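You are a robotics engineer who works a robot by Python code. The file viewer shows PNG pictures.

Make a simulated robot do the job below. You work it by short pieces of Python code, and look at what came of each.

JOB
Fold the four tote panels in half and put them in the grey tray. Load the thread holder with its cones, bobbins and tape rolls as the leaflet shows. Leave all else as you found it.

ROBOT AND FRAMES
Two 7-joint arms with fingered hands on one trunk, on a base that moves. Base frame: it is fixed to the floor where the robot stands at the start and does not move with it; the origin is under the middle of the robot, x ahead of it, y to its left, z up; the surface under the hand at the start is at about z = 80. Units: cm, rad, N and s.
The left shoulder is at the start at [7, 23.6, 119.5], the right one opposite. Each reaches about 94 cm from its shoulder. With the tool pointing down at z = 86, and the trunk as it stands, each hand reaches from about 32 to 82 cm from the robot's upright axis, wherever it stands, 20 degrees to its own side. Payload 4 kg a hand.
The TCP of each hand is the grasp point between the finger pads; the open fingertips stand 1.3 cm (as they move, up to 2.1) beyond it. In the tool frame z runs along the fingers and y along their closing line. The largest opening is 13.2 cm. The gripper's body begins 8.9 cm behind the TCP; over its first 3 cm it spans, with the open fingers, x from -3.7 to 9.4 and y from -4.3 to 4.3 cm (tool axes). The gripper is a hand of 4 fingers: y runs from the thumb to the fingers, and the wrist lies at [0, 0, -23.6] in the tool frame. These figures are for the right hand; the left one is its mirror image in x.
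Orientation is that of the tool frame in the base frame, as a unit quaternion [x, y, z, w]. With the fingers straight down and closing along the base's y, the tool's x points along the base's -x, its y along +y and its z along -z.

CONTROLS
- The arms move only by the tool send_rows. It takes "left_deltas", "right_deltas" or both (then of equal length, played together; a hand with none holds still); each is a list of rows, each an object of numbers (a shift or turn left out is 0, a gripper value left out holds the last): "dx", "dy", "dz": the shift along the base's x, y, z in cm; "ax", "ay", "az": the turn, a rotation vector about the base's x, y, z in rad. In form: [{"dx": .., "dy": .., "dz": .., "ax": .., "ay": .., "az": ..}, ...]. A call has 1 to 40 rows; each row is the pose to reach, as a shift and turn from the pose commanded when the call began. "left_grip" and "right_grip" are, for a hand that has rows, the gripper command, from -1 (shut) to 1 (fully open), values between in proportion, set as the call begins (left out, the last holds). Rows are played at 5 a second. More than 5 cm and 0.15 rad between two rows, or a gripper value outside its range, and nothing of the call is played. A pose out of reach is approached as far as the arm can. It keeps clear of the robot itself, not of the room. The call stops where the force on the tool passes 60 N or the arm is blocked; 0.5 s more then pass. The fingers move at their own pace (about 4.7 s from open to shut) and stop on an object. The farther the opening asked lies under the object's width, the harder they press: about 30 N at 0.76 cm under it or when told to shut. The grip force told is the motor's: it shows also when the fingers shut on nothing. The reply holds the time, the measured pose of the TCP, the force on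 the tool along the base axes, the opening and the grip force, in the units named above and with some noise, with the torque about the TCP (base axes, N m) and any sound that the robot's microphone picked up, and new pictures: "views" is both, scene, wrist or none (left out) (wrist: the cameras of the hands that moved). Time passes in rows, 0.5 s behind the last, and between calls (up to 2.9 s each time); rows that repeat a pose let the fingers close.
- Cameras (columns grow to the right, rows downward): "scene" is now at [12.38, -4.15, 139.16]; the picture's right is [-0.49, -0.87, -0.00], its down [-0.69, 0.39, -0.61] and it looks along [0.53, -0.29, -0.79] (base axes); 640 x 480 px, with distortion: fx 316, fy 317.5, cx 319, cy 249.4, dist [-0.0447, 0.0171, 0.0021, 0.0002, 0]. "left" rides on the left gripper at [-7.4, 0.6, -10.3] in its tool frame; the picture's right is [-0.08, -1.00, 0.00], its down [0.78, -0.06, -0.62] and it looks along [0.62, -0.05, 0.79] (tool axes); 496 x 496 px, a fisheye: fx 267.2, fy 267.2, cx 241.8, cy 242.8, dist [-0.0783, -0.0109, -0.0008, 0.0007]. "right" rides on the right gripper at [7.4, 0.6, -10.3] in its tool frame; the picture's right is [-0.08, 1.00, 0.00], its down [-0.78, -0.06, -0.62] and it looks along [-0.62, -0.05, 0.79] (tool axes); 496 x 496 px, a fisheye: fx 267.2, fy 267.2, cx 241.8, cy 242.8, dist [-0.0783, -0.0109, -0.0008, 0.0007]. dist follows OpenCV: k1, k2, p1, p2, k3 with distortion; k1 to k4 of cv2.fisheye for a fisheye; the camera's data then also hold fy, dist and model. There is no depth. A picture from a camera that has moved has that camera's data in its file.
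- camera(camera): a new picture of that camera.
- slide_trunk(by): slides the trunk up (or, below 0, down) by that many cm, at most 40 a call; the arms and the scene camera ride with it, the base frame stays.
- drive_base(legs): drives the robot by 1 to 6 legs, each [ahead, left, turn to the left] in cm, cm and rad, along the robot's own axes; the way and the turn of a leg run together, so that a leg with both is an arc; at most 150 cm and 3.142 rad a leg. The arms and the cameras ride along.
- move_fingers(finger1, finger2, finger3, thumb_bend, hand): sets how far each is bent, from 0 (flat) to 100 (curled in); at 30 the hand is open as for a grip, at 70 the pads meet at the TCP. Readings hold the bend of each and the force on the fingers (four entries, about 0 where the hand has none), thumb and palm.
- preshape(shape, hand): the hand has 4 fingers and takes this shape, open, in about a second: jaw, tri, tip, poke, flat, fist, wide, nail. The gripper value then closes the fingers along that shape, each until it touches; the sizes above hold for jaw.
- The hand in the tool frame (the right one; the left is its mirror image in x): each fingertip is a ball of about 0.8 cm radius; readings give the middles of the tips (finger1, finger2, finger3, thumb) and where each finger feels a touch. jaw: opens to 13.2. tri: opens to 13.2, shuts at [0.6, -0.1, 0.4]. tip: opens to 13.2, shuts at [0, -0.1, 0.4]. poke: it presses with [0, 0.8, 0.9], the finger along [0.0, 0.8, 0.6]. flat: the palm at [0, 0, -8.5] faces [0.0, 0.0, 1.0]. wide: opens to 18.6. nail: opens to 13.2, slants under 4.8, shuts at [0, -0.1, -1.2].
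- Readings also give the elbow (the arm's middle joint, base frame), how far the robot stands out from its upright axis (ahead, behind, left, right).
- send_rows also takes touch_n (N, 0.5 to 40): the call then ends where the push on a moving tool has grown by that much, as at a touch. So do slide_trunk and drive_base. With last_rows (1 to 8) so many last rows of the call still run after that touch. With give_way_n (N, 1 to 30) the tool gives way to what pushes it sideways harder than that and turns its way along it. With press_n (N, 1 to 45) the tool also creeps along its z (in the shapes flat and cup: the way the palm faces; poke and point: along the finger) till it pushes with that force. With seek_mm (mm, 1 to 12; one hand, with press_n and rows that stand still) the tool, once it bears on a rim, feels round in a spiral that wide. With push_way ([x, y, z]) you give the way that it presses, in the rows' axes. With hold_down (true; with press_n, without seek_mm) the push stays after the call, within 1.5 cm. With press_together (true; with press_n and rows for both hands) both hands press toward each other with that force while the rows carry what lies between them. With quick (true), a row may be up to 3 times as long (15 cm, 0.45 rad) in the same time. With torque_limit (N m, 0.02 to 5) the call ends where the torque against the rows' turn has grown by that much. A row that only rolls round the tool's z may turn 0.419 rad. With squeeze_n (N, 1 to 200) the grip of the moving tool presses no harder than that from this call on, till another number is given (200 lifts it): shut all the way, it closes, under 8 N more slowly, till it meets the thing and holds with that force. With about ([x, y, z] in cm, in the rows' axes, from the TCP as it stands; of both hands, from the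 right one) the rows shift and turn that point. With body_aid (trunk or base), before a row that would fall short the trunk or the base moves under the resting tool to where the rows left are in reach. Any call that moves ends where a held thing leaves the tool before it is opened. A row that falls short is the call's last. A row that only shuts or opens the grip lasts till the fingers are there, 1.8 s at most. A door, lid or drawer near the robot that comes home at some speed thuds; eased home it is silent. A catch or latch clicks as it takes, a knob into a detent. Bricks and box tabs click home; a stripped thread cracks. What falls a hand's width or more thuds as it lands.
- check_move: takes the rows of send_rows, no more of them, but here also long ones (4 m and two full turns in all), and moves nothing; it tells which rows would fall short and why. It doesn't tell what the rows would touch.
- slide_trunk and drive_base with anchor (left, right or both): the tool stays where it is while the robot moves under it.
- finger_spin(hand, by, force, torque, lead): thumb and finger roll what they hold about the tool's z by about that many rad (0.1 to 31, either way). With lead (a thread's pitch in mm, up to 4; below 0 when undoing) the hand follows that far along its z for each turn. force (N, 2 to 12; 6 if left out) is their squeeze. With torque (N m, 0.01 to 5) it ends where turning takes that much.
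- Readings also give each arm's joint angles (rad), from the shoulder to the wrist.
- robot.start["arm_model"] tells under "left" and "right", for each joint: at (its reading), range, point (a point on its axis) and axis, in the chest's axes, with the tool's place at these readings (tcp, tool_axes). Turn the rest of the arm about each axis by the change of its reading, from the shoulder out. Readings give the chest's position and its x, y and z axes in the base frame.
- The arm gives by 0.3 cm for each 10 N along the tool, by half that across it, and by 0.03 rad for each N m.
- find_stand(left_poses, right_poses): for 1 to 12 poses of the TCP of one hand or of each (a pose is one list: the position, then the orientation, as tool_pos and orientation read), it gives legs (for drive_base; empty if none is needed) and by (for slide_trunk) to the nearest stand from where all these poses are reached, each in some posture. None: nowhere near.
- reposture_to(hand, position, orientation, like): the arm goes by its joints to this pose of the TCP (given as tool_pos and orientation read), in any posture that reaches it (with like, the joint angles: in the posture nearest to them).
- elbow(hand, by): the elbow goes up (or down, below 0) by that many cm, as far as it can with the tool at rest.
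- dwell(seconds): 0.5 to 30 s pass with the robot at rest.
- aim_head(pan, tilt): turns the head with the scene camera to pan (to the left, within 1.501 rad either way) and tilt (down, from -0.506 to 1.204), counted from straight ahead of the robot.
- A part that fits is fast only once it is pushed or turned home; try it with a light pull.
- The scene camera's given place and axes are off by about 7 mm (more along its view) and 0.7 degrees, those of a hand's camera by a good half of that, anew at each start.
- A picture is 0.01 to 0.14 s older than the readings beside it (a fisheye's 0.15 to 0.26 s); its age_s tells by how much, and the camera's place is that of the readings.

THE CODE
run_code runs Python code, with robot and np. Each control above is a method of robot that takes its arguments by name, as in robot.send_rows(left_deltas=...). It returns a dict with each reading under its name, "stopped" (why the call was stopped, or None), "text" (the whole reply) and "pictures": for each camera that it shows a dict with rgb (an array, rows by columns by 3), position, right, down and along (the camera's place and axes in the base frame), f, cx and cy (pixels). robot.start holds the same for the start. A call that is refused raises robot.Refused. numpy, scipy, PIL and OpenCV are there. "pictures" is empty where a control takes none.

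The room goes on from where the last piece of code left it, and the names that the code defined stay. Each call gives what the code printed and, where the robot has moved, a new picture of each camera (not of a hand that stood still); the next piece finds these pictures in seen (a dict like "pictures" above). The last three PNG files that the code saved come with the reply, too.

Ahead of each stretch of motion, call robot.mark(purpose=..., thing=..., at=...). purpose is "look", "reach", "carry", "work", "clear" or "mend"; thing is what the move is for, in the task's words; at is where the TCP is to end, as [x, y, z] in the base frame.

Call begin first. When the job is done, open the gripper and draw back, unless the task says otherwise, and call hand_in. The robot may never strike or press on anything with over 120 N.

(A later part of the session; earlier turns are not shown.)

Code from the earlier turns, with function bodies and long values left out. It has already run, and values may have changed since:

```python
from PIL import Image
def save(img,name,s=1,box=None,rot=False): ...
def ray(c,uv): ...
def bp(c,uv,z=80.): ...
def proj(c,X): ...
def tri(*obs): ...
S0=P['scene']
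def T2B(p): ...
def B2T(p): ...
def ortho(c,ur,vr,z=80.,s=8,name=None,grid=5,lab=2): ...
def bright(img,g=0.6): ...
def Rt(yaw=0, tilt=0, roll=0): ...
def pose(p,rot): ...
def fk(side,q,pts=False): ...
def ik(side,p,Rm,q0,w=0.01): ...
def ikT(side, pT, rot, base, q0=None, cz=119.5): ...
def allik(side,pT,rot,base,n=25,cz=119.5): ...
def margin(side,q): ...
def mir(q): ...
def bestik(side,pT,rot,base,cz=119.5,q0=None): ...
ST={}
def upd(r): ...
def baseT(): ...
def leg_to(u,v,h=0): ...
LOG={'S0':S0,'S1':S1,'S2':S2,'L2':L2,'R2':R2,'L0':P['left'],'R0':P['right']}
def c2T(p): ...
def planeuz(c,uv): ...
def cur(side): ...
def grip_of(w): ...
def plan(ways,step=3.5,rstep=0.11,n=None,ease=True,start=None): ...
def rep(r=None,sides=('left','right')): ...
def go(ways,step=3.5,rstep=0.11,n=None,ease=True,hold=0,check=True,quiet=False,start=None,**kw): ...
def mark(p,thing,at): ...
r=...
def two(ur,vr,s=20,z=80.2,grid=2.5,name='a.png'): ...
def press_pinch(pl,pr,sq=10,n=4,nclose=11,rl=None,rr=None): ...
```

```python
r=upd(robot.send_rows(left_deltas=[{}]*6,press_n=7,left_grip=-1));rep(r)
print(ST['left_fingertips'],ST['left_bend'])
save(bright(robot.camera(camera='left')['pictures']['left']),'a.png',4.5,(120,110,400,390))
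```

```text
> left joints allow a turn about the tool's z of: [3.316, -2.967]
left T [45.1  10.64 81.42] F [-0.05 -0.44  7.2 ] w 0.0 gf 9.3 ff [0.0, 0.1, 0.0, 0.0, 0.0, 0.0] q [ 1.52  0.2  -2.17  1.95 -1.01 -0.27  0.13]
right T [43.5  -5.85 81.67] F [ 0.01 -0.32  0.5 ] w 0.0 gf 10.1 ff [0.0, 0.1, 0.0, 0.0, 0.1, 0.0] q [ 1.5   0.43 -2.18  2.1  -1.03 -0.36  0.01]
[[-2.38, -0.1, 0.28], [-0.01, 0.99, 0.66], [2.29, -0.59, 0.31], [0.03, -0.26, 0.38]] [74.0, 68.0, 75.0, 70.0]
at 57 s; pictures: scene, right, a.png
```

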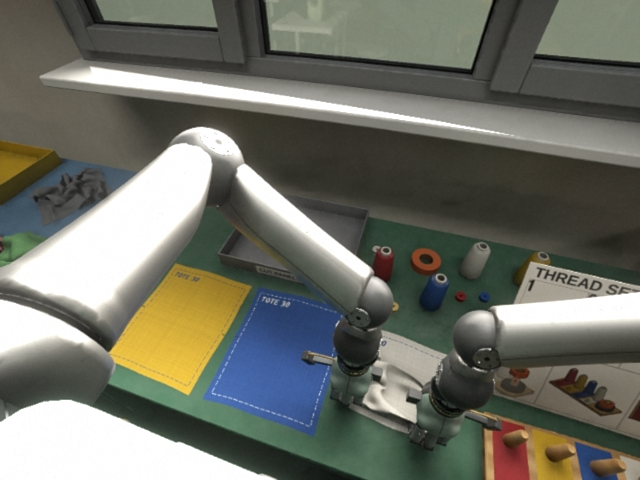

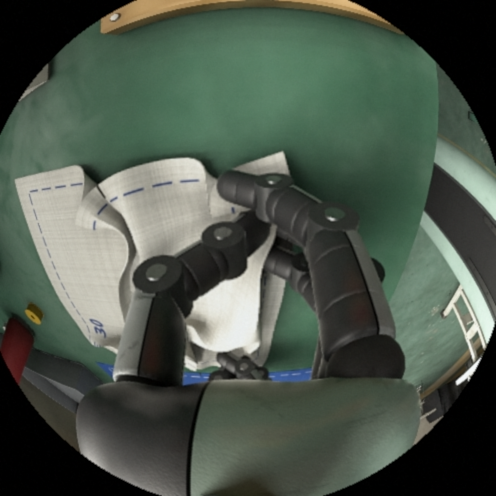

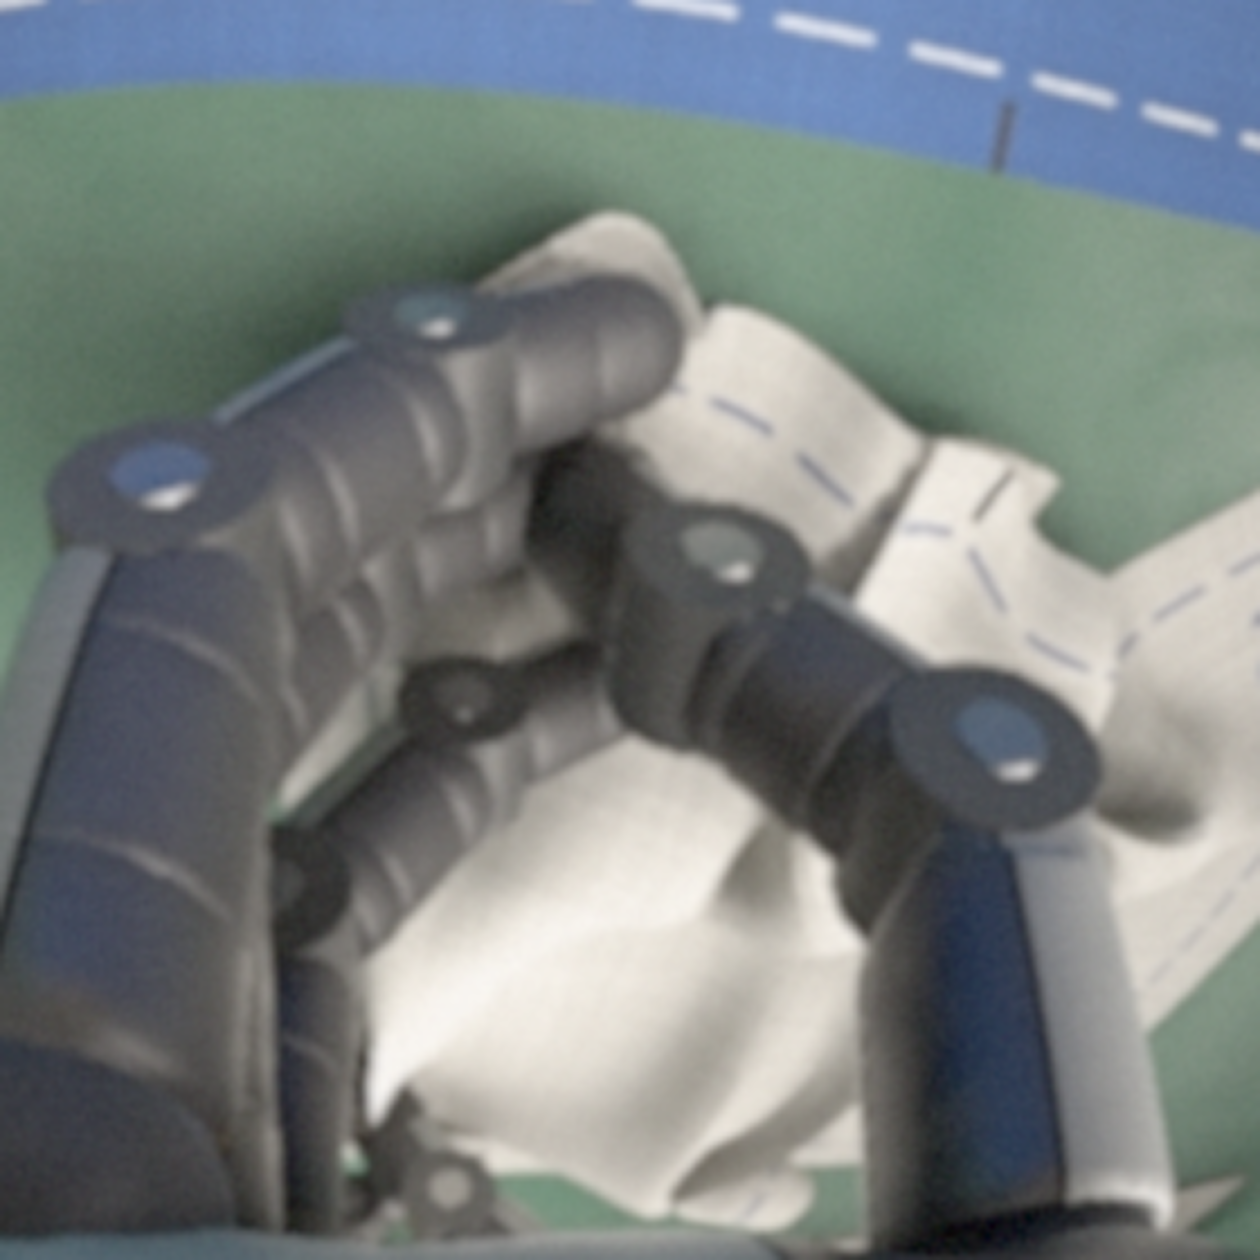

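```python
def gap(s):
    t=np.array(ST[s+'_fingertips']);return round(float(np.linalg.norm(t[1]-t[3])),2)
print(ST['right_fingertips'],gap('right'),gap('left'),B2T(ST['left_torque']))
seen['left']=robot.camera(camera='left')['pictures']['left']
two((32,68),(-15,19))
save(bright(seen['right']),'b.png',4.5,(120,110,400,390))
```

```text
[[2.35, -0.22, 0.34], [0.0, 2.23, 0.52], [-2.29, 1.49, 0.43], [0.0, 0.52, -0.01]] 1.79 1.28 [ 0.09  0.08 -0.01]
at 59 s; pictures: a.png, b.png
```

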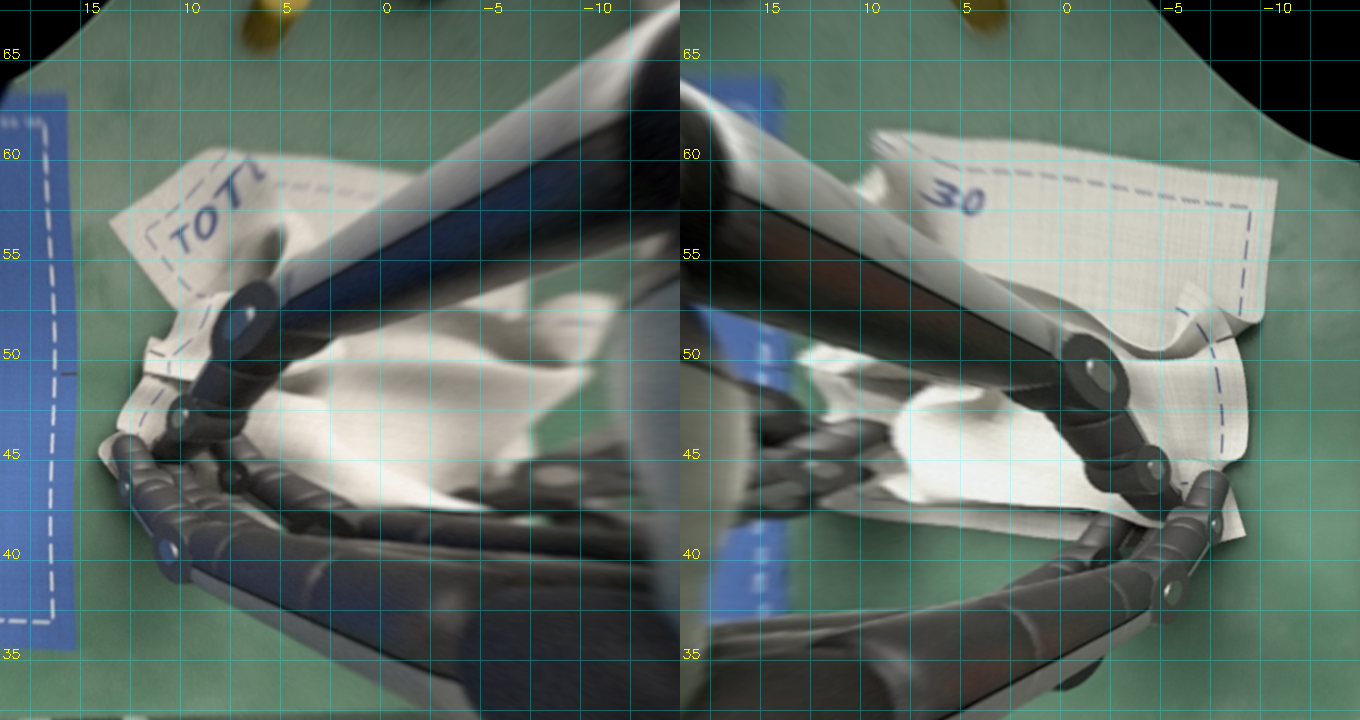

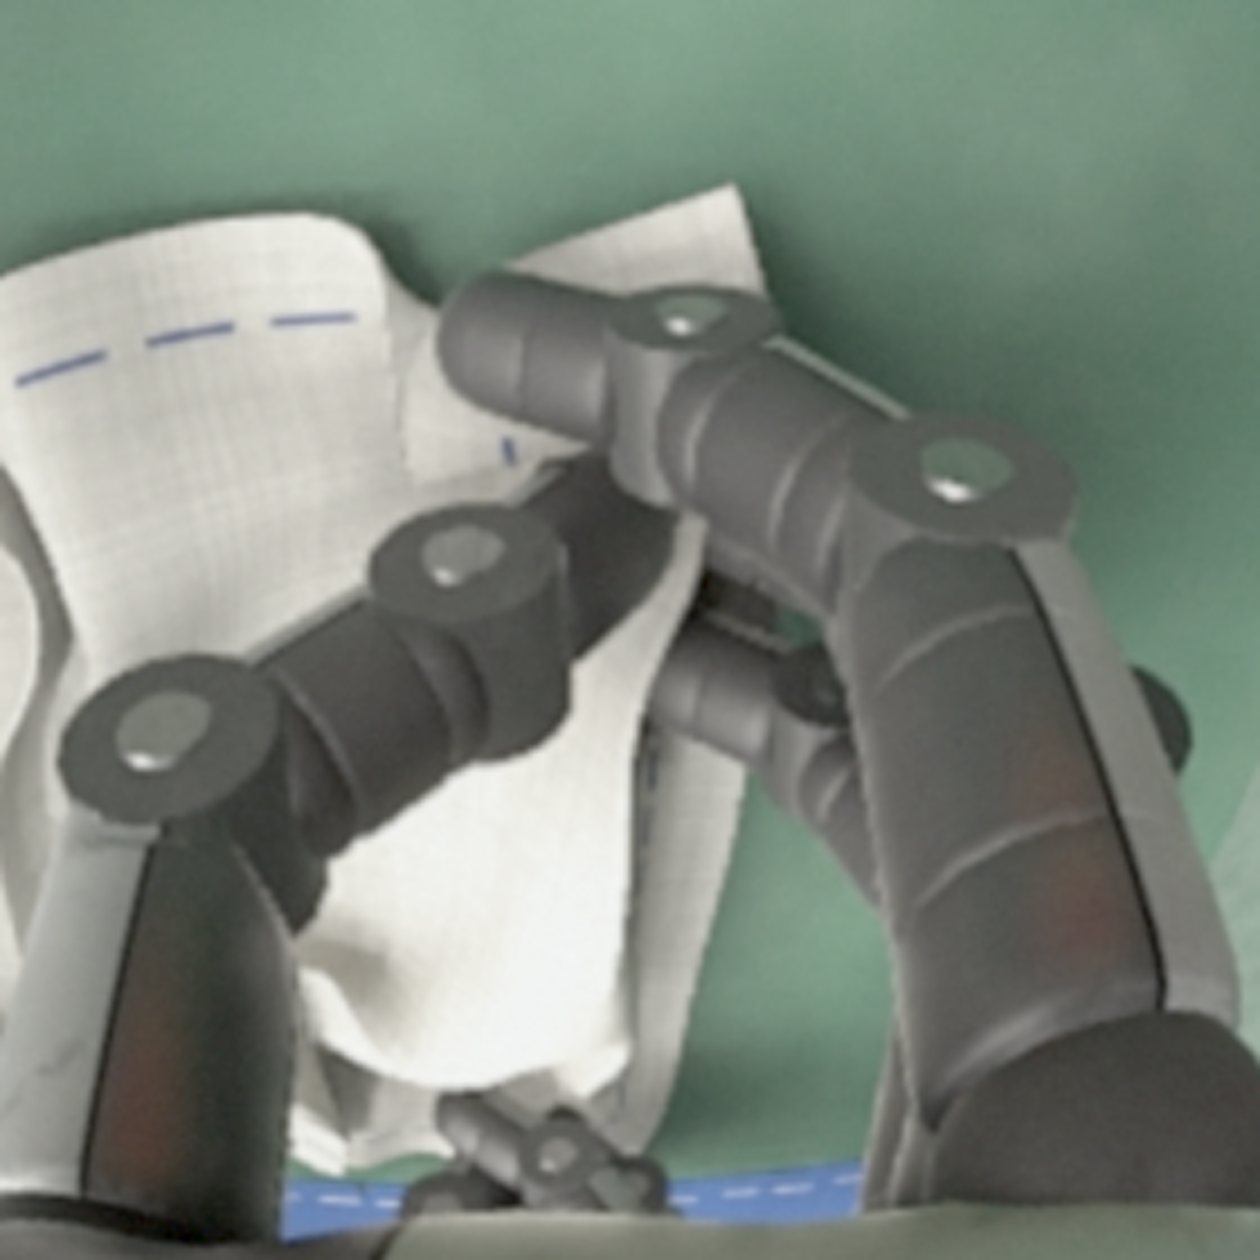

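```python
mark('mend','white tote panel',[37,2,82])
pl,pr=cur('left')[0],cur('right')[0]
r=go({'left':[([pl[0]-4,pl[1],pl[2]-0.1],None),([pl[0]-8,pl[1]-0.3,pl[2]-0.1],None)],'right':[([pr[0]-3.5,pr[1],84.5],None),([pr[0]-7.5,pr[1]-0.8,85],None)]},step=1.0)
print(gap('right'))
two((28,64),(-15,19))
```

```text
> left joints allow a turn about the tool's z of: [3.491, -2.618]
  > right joints allow a turn about the tool's z of: [2.793, -3.316]
left T [37.37 10.21 81.39] F [ 4.38 -2.33  7.5 ] w 0.0 gf 9.5 ff [0.0, 0.0, 0.1, 0.1, 0.1, 0.1] q [ 1.45  0.13 -2.17  2.12 -1.08 -0.42  0.36]
right T [35.99 -6.63 84.99] F [ 0.16  1.87 -0.8 ] w 0.0 gf 10.0 ff [0.0, 0.0, 0.1, 0.0, 0.1, 0.0] q [ 1.51  0.41 -2.18  2.36 -1.14 -0.48  0.28]
1.79
at 62 s; pictures: scene, right, left, a.png
```

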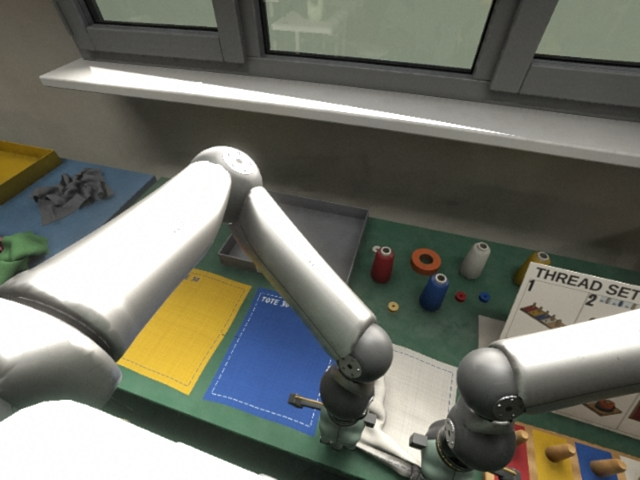

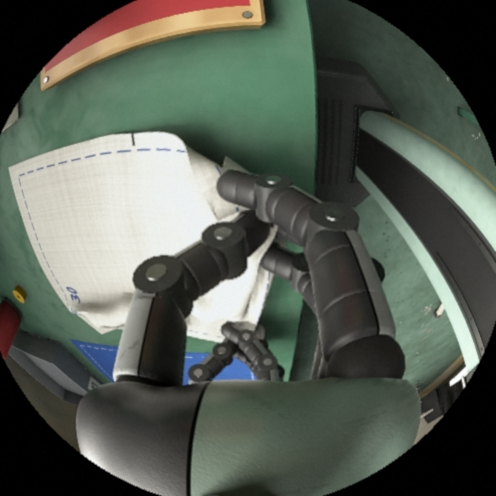

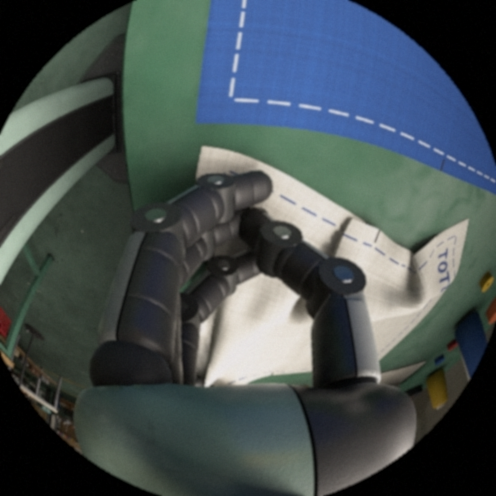

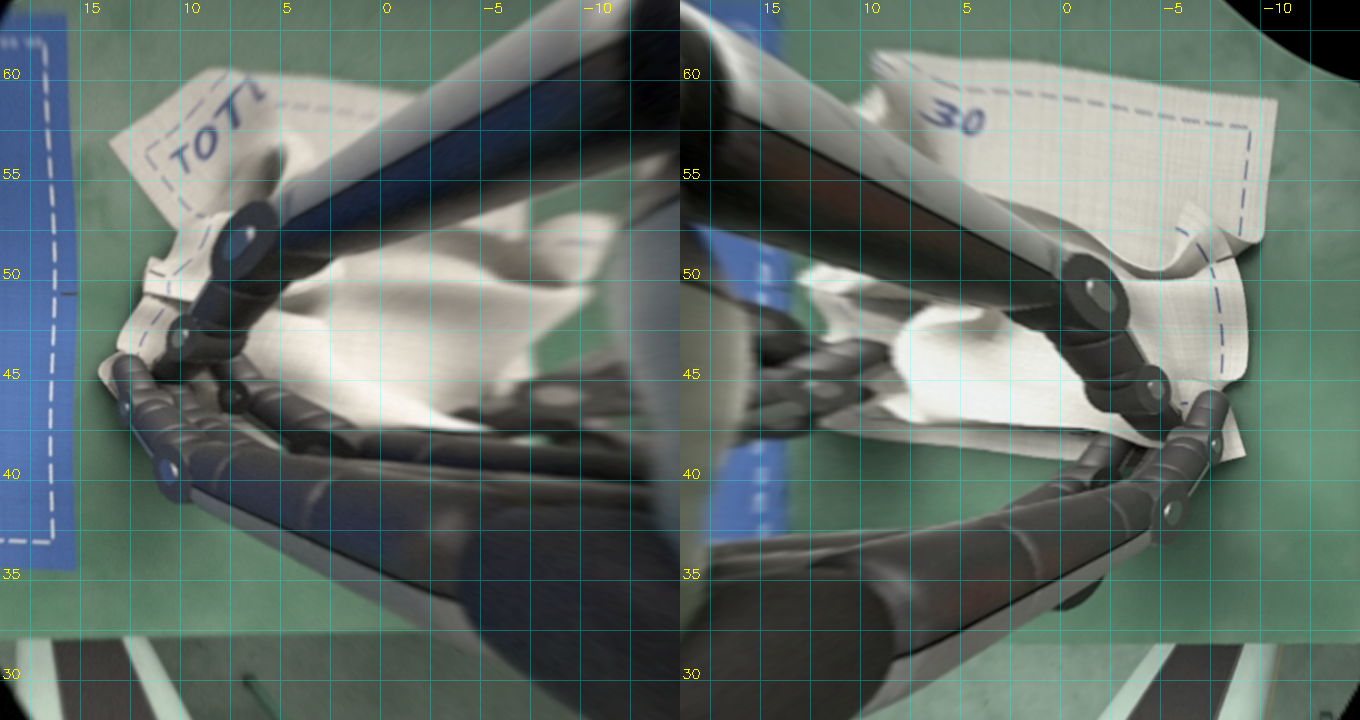

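```python
two((28,64),(-15,19))
save(bright(seen['left']),'b.png',4,(170,110,490,400))
print('left notch',B2T(bp(seen['left'],(380,230),80.2)),'right notch',B2T(bp(seen['right'],(132,133),80.2)))
```

```text
left notch [45.49 10.33 80.2 ] right notch [ 42.28 -11.24  80.2 ]
at 62 s; pictures: a.png, b.png
```

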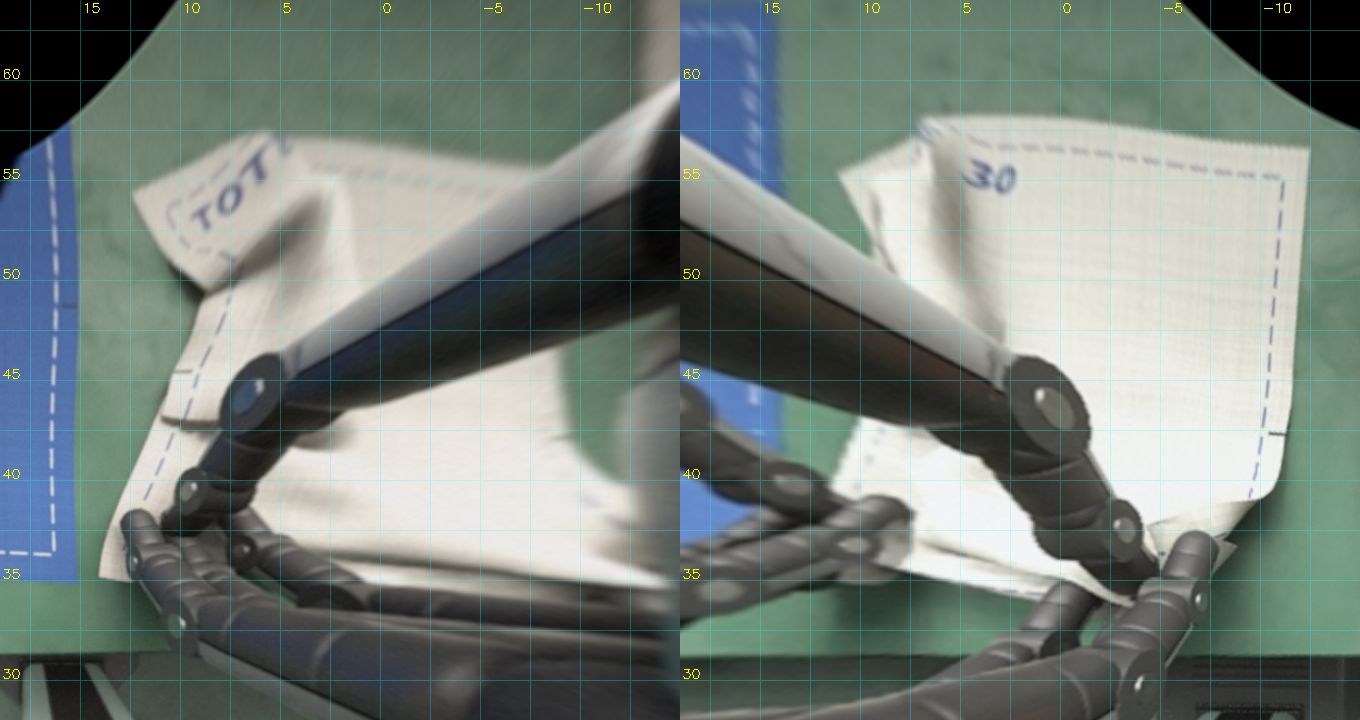

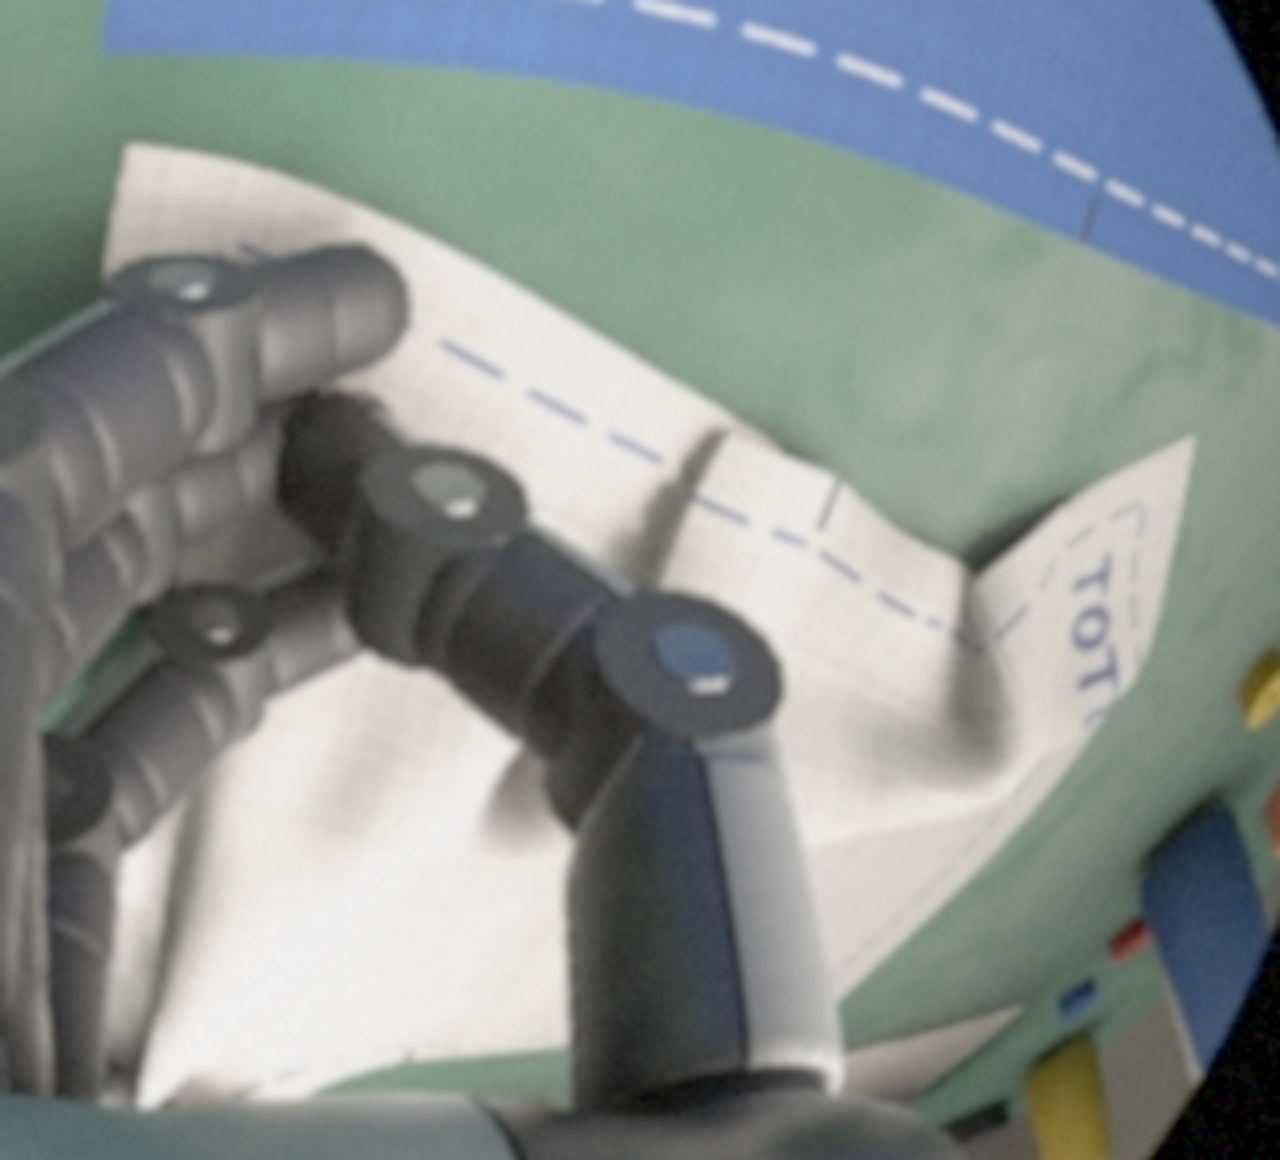

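```python
def fresh():
    for k in('left','right','scene'): seen[k]=robot.camera(camera=k)['pictures'][k]
pl,pr=cur('left')[0],cur('right')[0]
r=go({'left':[([34.6,9.9,pl[2]-0.12],None)],'right':[([32.8,-6.8,82.6],Rt(np.pi,-0.25))]},n=6)
r=go({'left':[([34.8,9.9,84.5],None)],'right':[([32.8,-6.8,82.8],None)]},n=5,right_grip=grip_of(7),quiet=True)
r=go({'left':[([36,9.5,86],Rt(np.pi)),([43,7,86],Rt(np.pi))],'right':[([33.5,-7,87],Rt(np.pi,-0.2)),([41.5,-7.5,86],Rt(np.pi))]},n=10,hold=3,left_grip=grip_of(7))
fresh();two((26,62),(-16,18))
```

```text
> left joints allow a turn about the tool's z of: [3.491, -2.618]
  > right joints allow a turn about the tool's z of: [2.967, -3.142]
left T [34.74 10.01 81.34] F [ 7.9   0.25 12.  ] w 0.0 gf 10.0 ff [0.0, 0.0, 0.0, 0.1, 0.0, 0.0] q [ 1.44  0.08 -2.19  2.16 -1.1  -0.46  0.45]
right T [32.89 -6.83 82.6 ] F [ 0.03 -0.09 -0.2 ] w 0.0 gf 9.9 ff [0.0, 0.0, 0.0, 0.0, 0.0, 0.0] q [ 1.45  0.47 -2.19  2.23 -1.05 -0.24  0.09]
  > left joints allow a turn about the tool's z of: [3.491, -2.793]
  > right joints allow a turn about the tool's z of: [2.967, -3.142]
left T [43.02  7.   86.01] F [ 0.03 -0.09  0.5 ] w 6.93 gf 0.1 ff [0.0, 0.1, 0.1, 0.0, 0.0, 0.0] q [ 1.57  0.12 -2.07  2.03 -1.11 -0.21  0.3 ]
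right T [41.53 -7.58 86.  ] F [-0.02 -0.22  0.2 ] w 6.99 gf 0.1 ff [0.1, 0.1, 0.0, 0.1, 0.0, 0.1] q [ 1.58  0.5  -2.15  2.26 -1.1  -0.35  0.1 ]
at 68 s; pictures: scene, right, left, a.png
```

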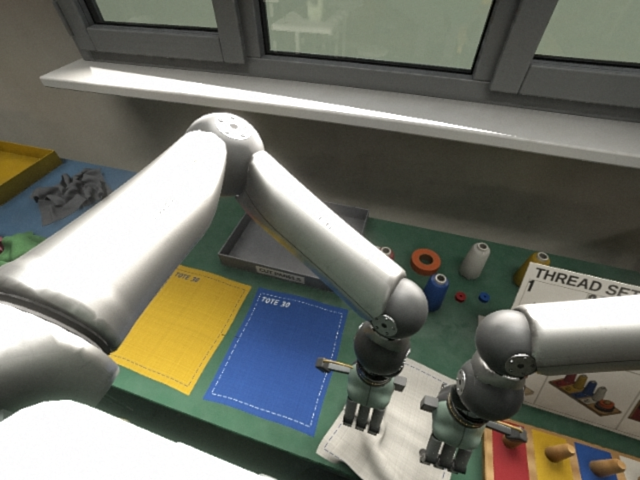

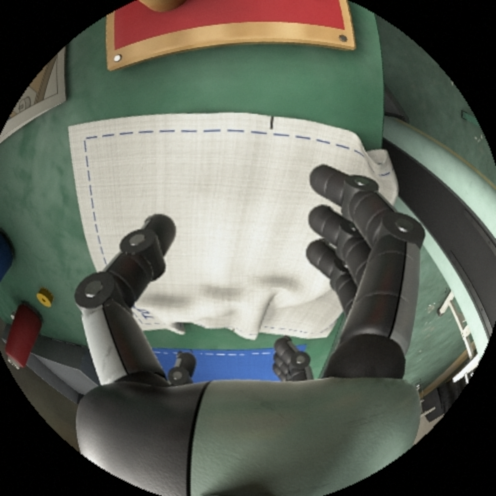

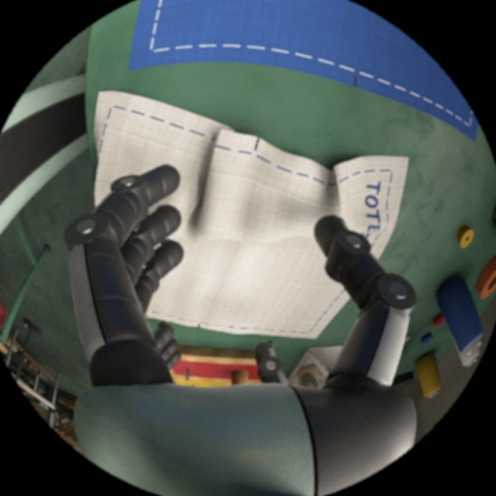

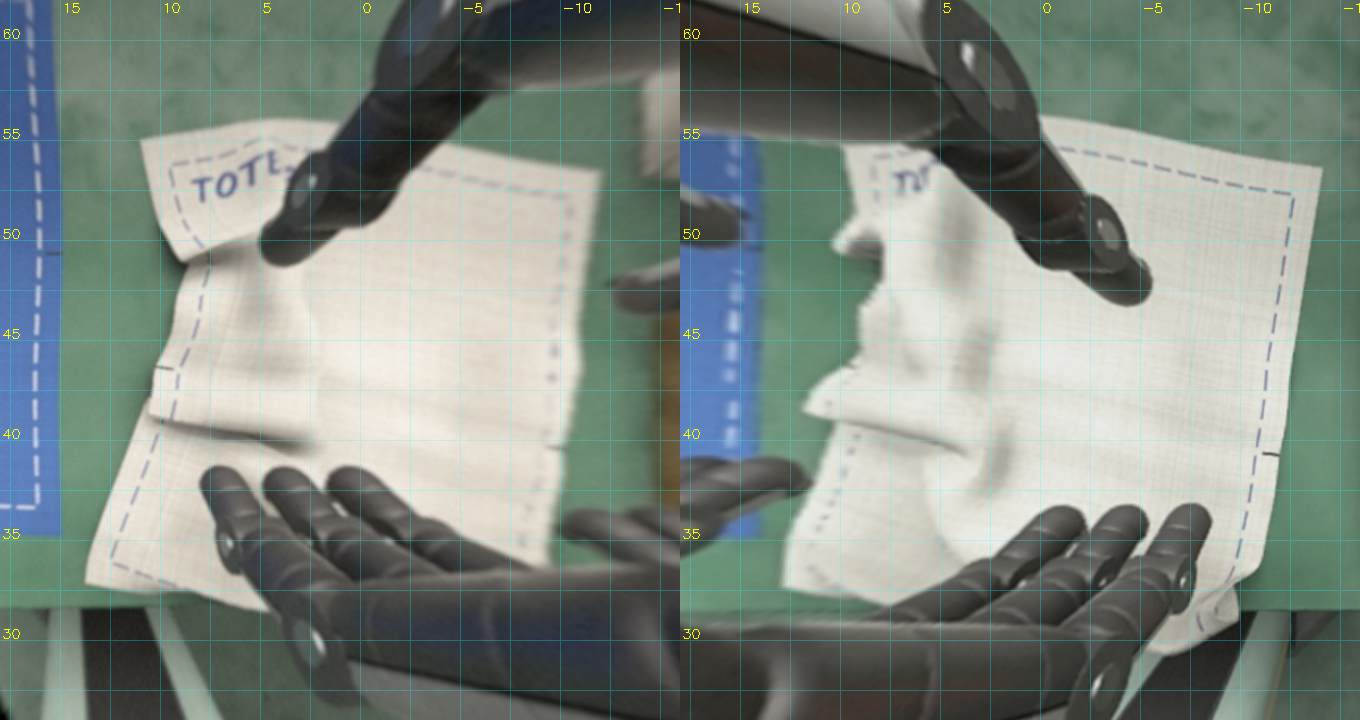

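```python
def cop(s):
    F=B2T(ST[s+'_force']);T=B2T(ST[s+'_torque'])
    if F[2]<1: return np.array([np.nan,np.nan])
    # contact about 1.3 cm under the TCP
    return np.array([-(T[1]*100+1.3*F[0])/F[2],(T[0]*100-1.3*F[1])/F[2]])
def press(n=5,f=9,sides=('left','right')):
    r=upd(robot.send_rows(**{s+'_deltas':[{}]*n for s in sides},press_n=f))
    for s in sides: print(s,cur(s)[0],B2T(ST[s+'_force']),'cop',cop(s))
    return r
mark('mend','white tote panel',[42,-1,81.5])
r=go({'left':[([43.7,6.5,81.6],Rt(np.pi-0.18,-0.015))],'right':[([40.0,-7.9,81.95],Rt(np.pi-0.18))]},n=5,quiet=True)
r=press(6)
print(ST['left_fingertips'],ST['right_fingertips'])
```

```text
left [43.7   6.48 81.18] [0.13 0.8  9.2 ] cop [2.33 0.75]
right [39.99 -7.86 81.57] [-0.19 -2.09 10.3 ] cop [0.78 0.75]
[[-2.28, 4.38, 0.46], [-0.01, 4.33, 0.53], [2.28, 4.31, 0.52], [-0.07, -4.47, 0.39]] [[2.28, 4.17, 0.58], [0.04, 4.22, 0.57], [-2.3, 4.3, 0.42], [-0.07, -4.49, 0.39]]
at 71 s; pictures: scene, right, left
```

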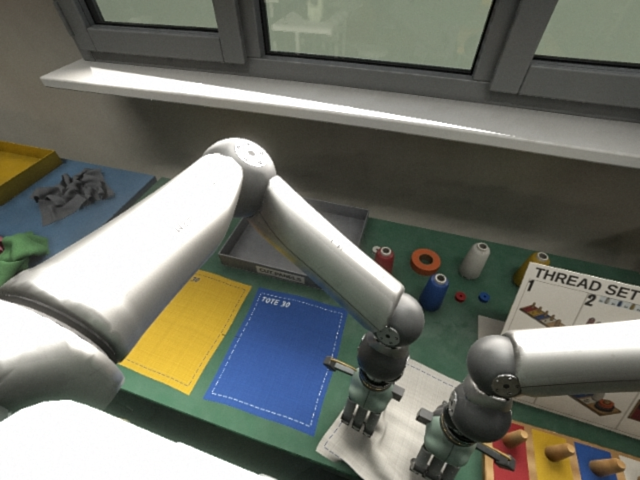

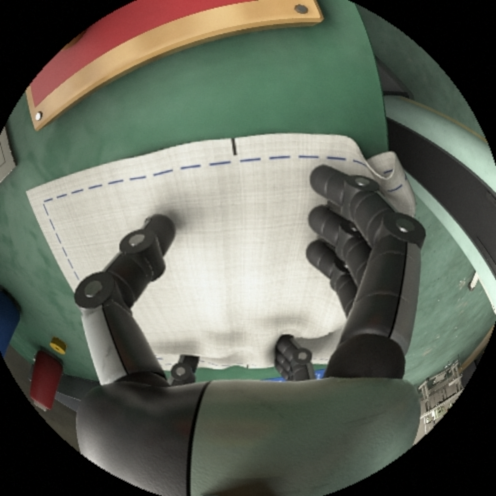

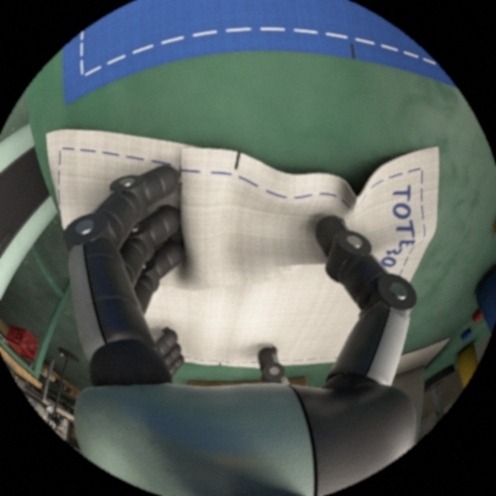

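```python
mark('work','fold white tote panel',[42,-1,81.4])
r=upd(robot.send_rows(left_deltas=[{}]*15,right_deltas=[{}]*15,press_n=8,left_grip=-1,right_grip=-1,squeeze_n=10));rep(r)
print(ST['left_fingertips'],ST['right_fingertips'],gap('left'),gap('right'))
```

```text
> left joints allow a turn about the tool's z of: [3.142, -3.142]
  > right joints allow a turn about the tool's z of: [2.793, -3.316]
left T [43.87  6.46 81.05] F [2.55 0.3  9.5 ] w 0.93 gf 10.3 ff [0.0, 0.1, 0.0, 0.0, 0.0, 0.0] q [ 1.49  0.07 -2.15  1.88 -1.03 -0.24  0.02]
right T [39.74 -7.76 81.62] F [-4.28  1.2   7.9 ] w 0.49 gf 10.1 ff [0.0, 0.0, 0.1, 0.0, 0.0, 0.0] q [ 1.46  0.5  -2.19  2.2  -1.06 -0.46  0.22]
[[-2.29, -0.43, 0.25], [0.02, 0.01, 0.35], [2.29, -0.46, 0.32], [0.03, -2.05, 0.09]] [[2.31, -0.09, 0.43], [0.0, 0.62, 0.49], [-2.31, 0.22, 0.2], [-0.03, -1.27, 0.22]] 2.08 1.91
at 78 s; pictures: scene, right, left
```

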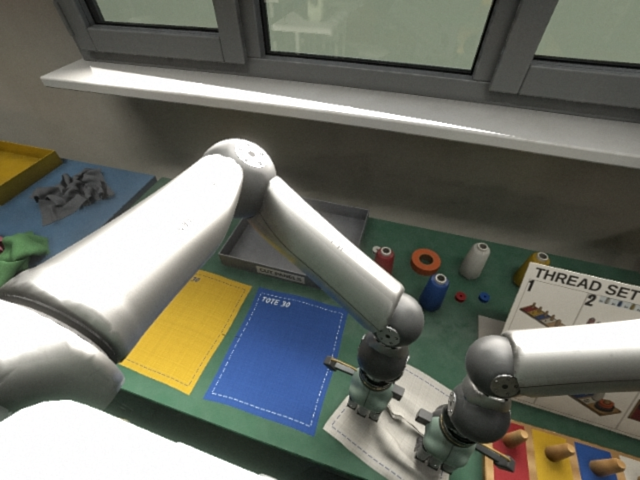

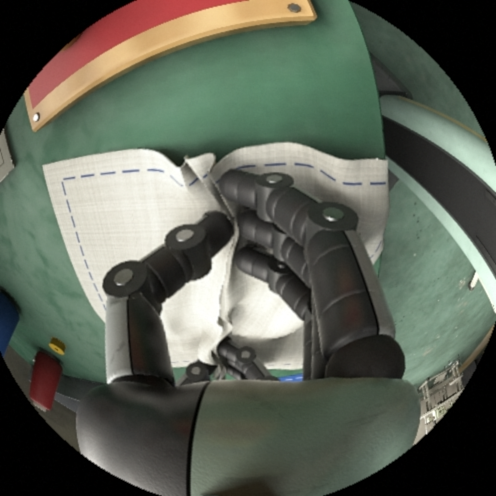

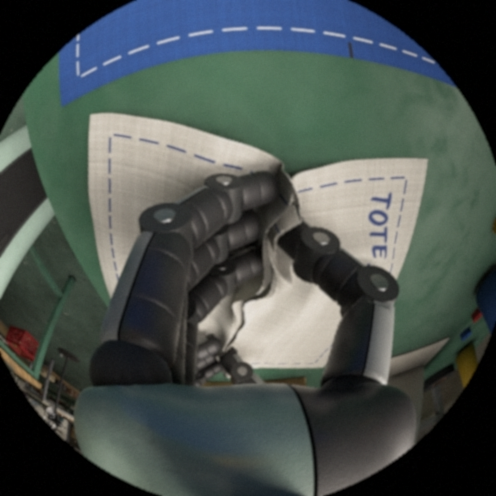

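```python
mark('work','fold white tote panel',[47,-1,99])
r=go({'left':[([43.7,6.1,84.5],None),([44.5,6.1,92],Rt(np.pi-0.12)),([47,6.3,99],Rt(np.pi,0.1))],
      'right':[([40.0,-7.5,84.9],None),([42,-7.7,92.4],Rt(np.pi-0.12)),([47.6,-7.7,99.4],Rt(np.pi,0.1))]},step=1.6)
print(gap('left'),gap('right'))
```

```text
> left joints allow a turn about the tool's z of: [3.491, -2.618]
  > right joints allow a turn about the tool's z of: [2.793, -3.142]
left T [46.89  6.32 98.71] F [ 0.43 -0.59  0.  ] w 0.7 gf 10.4 ff [0.1, 0.0, 0.1, 0.0, 0.0, 0.1] q [ 1.88  0.14 -1.92  2.15 -1.2   0.01  0.41]
right T [47.87 -7.8  99.18] F [-0.42 -0.58 -0.4 ] w 0.46 gf 9.8 ff [0.0, 0.1, 0.1, 0.0, 0.1, 0.0] q [ 1.88  0.6  -1.96  2.37 -1.26 -0.08  0.15]
1.99 1.93
at 82 s; pictures: scene, right, left
```

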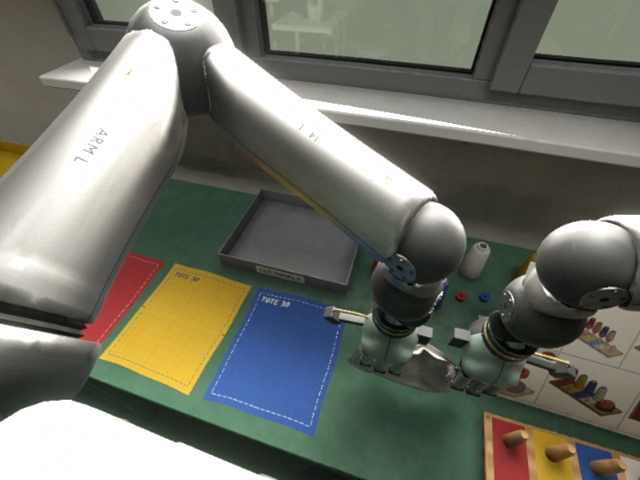

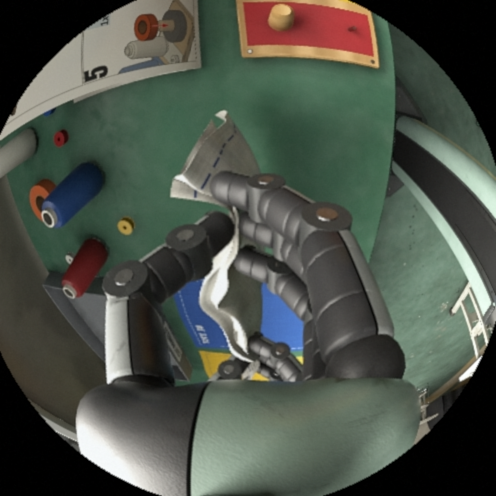

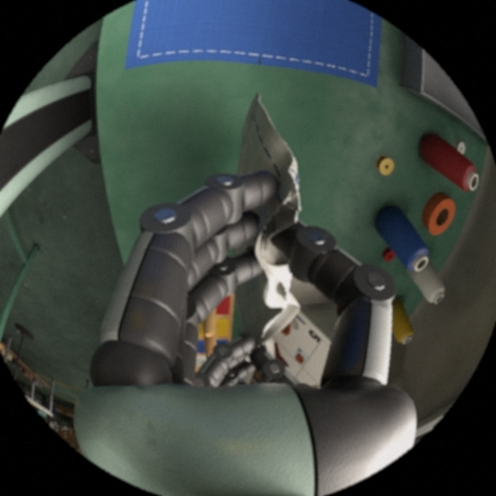

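```python
save(bright(seen['right'],0.8),'a.png',4.5,(130,90,350,400))
save(bright(seen['left'],0.8),'b.png',4.5,(170,80,350,400))
mark('carry','white tote panel',[76,35,85])
r=upd(robot.drive_base(legs=[leg_to(13,35.5)]));rep(r);print(baseT())
r=upd(robot.aim_head(pan=0.0,tilt=0.85))
S4=r['pictures']['scene']
```

```text
left T [50.68 34.91 98.68] F [ 0.3  -0.53  0.4 ] w 0.7 gf 10.3 ff [0.0, 0.0, 0.0, 0.0, 0.0, 0.0] q [ 1.88  0.14 -1.91  2.15 -1.2   0.01  0.41]
right T [51.85 20.82 99.11] F [-0.23 -0.83 -0.2 ] w 0.46 gf 10.0 ff [0.0, 0.1, 0.0, 0.0, 0.0, 0.0] q [ 1.88  0.59 -1.96  2.37 -1.26 -0.08  0.15]
[12.88 34.9   0.  ]
at 86 s; pictures: scene, right, left, a.png, b.png
```

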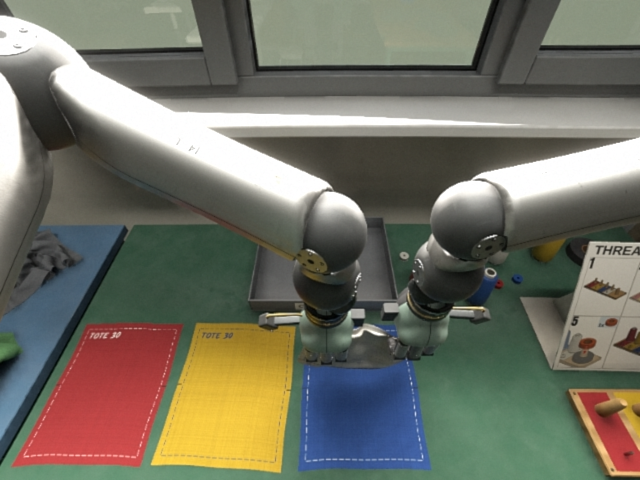

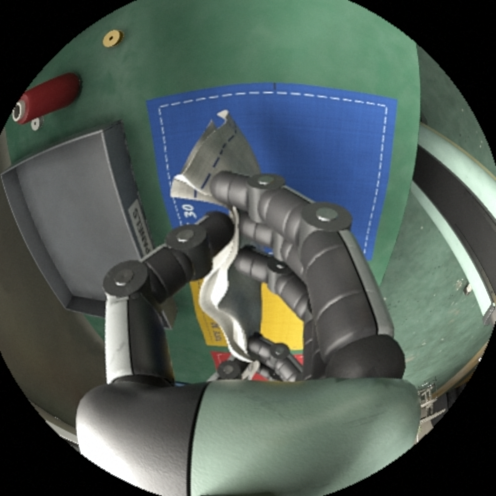

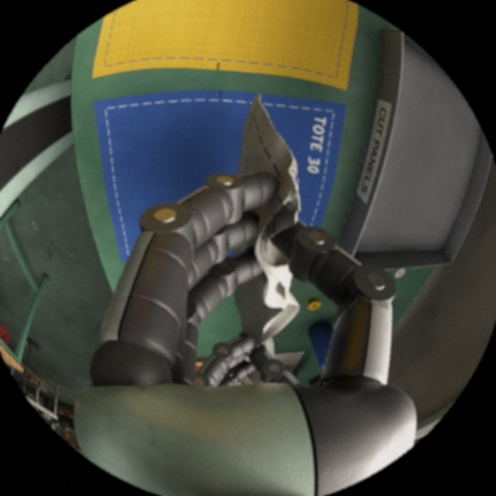

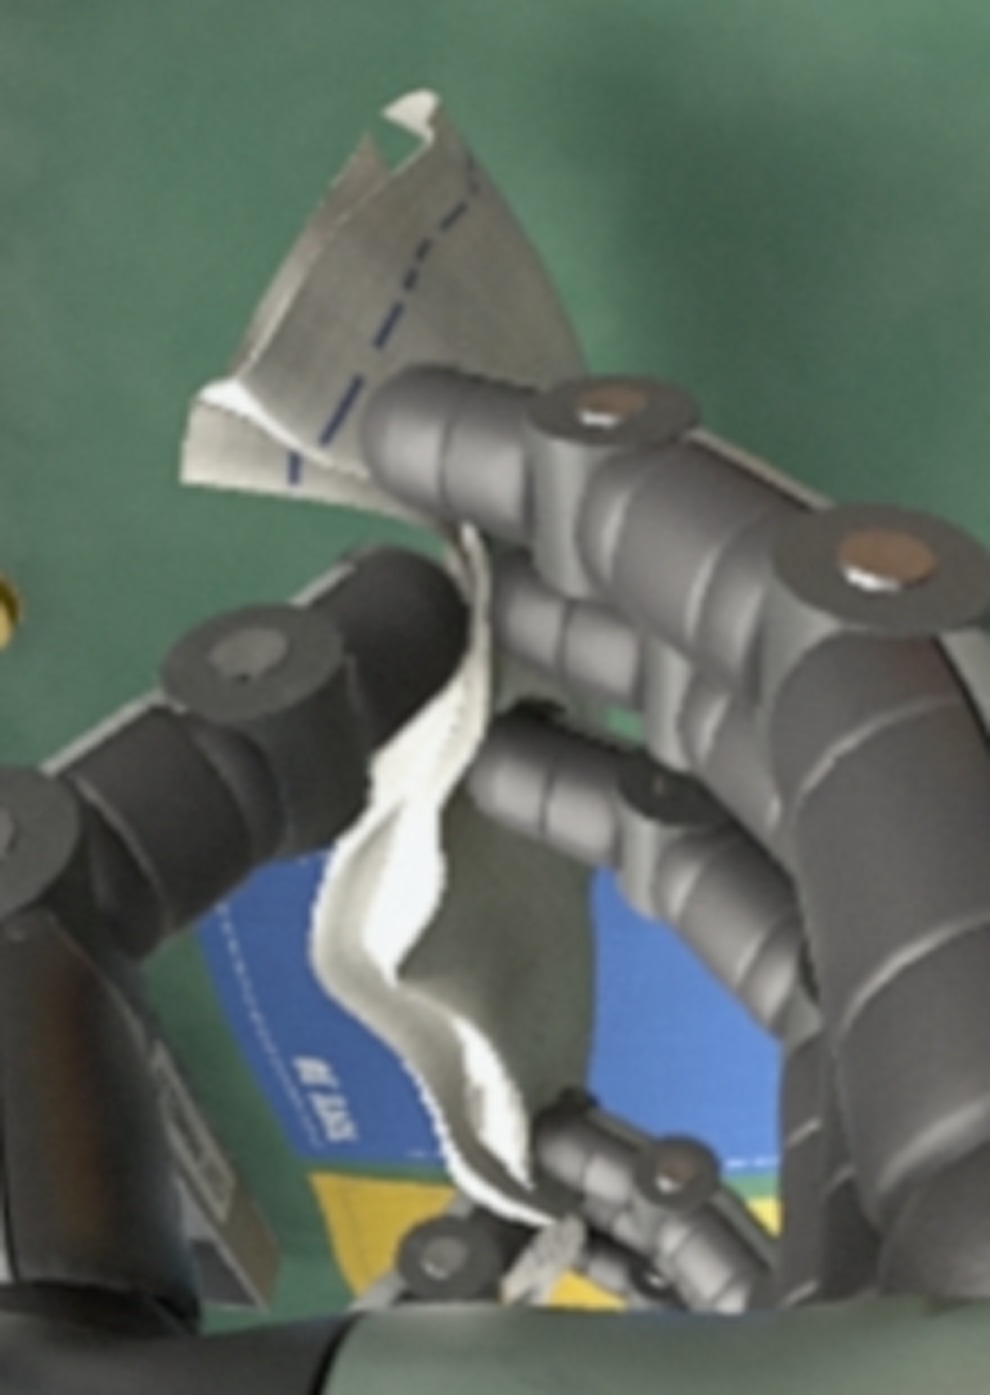

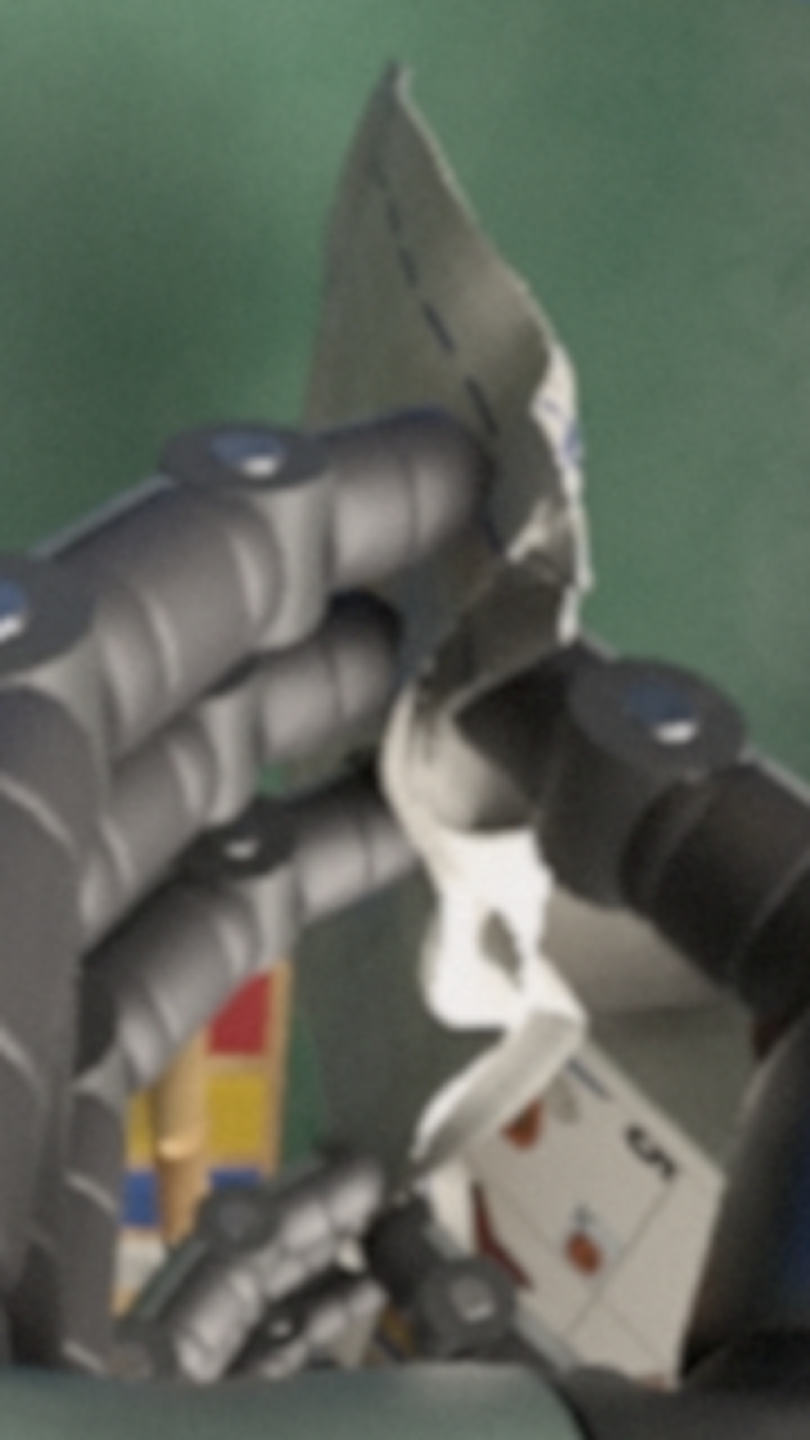

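```python
LOG.update(S4=seen['scene'],L4=seen['left'],R4=seen['right'])
c=seen['left'];d=seen['right'];S4=seen['scene']
a=ortho(c,(62,106),(8,60),s=12,z=85);b=ortho(d,(62,106),(8,60),s=12,z=85)
Image.fromarray(bright(np.hstack([a,b]),0.6)).save('a.png')
save(bright(S0,0.8),'b.png',4,(180,0,500,140))
save(bright(S4,0.8),'c.png',4,(200,80,520,240))
for nm,cc,uv in (('S4 floorfront',S4,(251,312)),('S4 floorfront r',S4,(398,311))): print(nm,B2T(bp(cc,uv,80)))
for z in (84,84.5,85,85.5): print(z,B2T(bp(S4,[(249,301),(398,301),(383,219)],z)).round(1).tolist())
```

```text
S4 floorfront [68.14 52.57 80.  ]
S4 floorfront r [68.62 14.65 80.  ]
84 [[68.9, 52.5, 84.0], [69.1, 15.3, 84.0], [98.6, 15.3, 84.0]]
84.5 [[68.6, 52.4, 84.5], [68.8, 15.5, 84.5], [98.1, 15.4, 84.5]]
85 [[68.3, 52.3, 85.0], [68.5, 15.6, 85.0], [97.6, 15.6, 85.0]]
85.5 [[68.0, 52.1, 85.5], [68.2, 15.8, 85.5], [97.0, 15.7, 85.5]]
at 86 s; pictures: a.png, b.png, c.png
```

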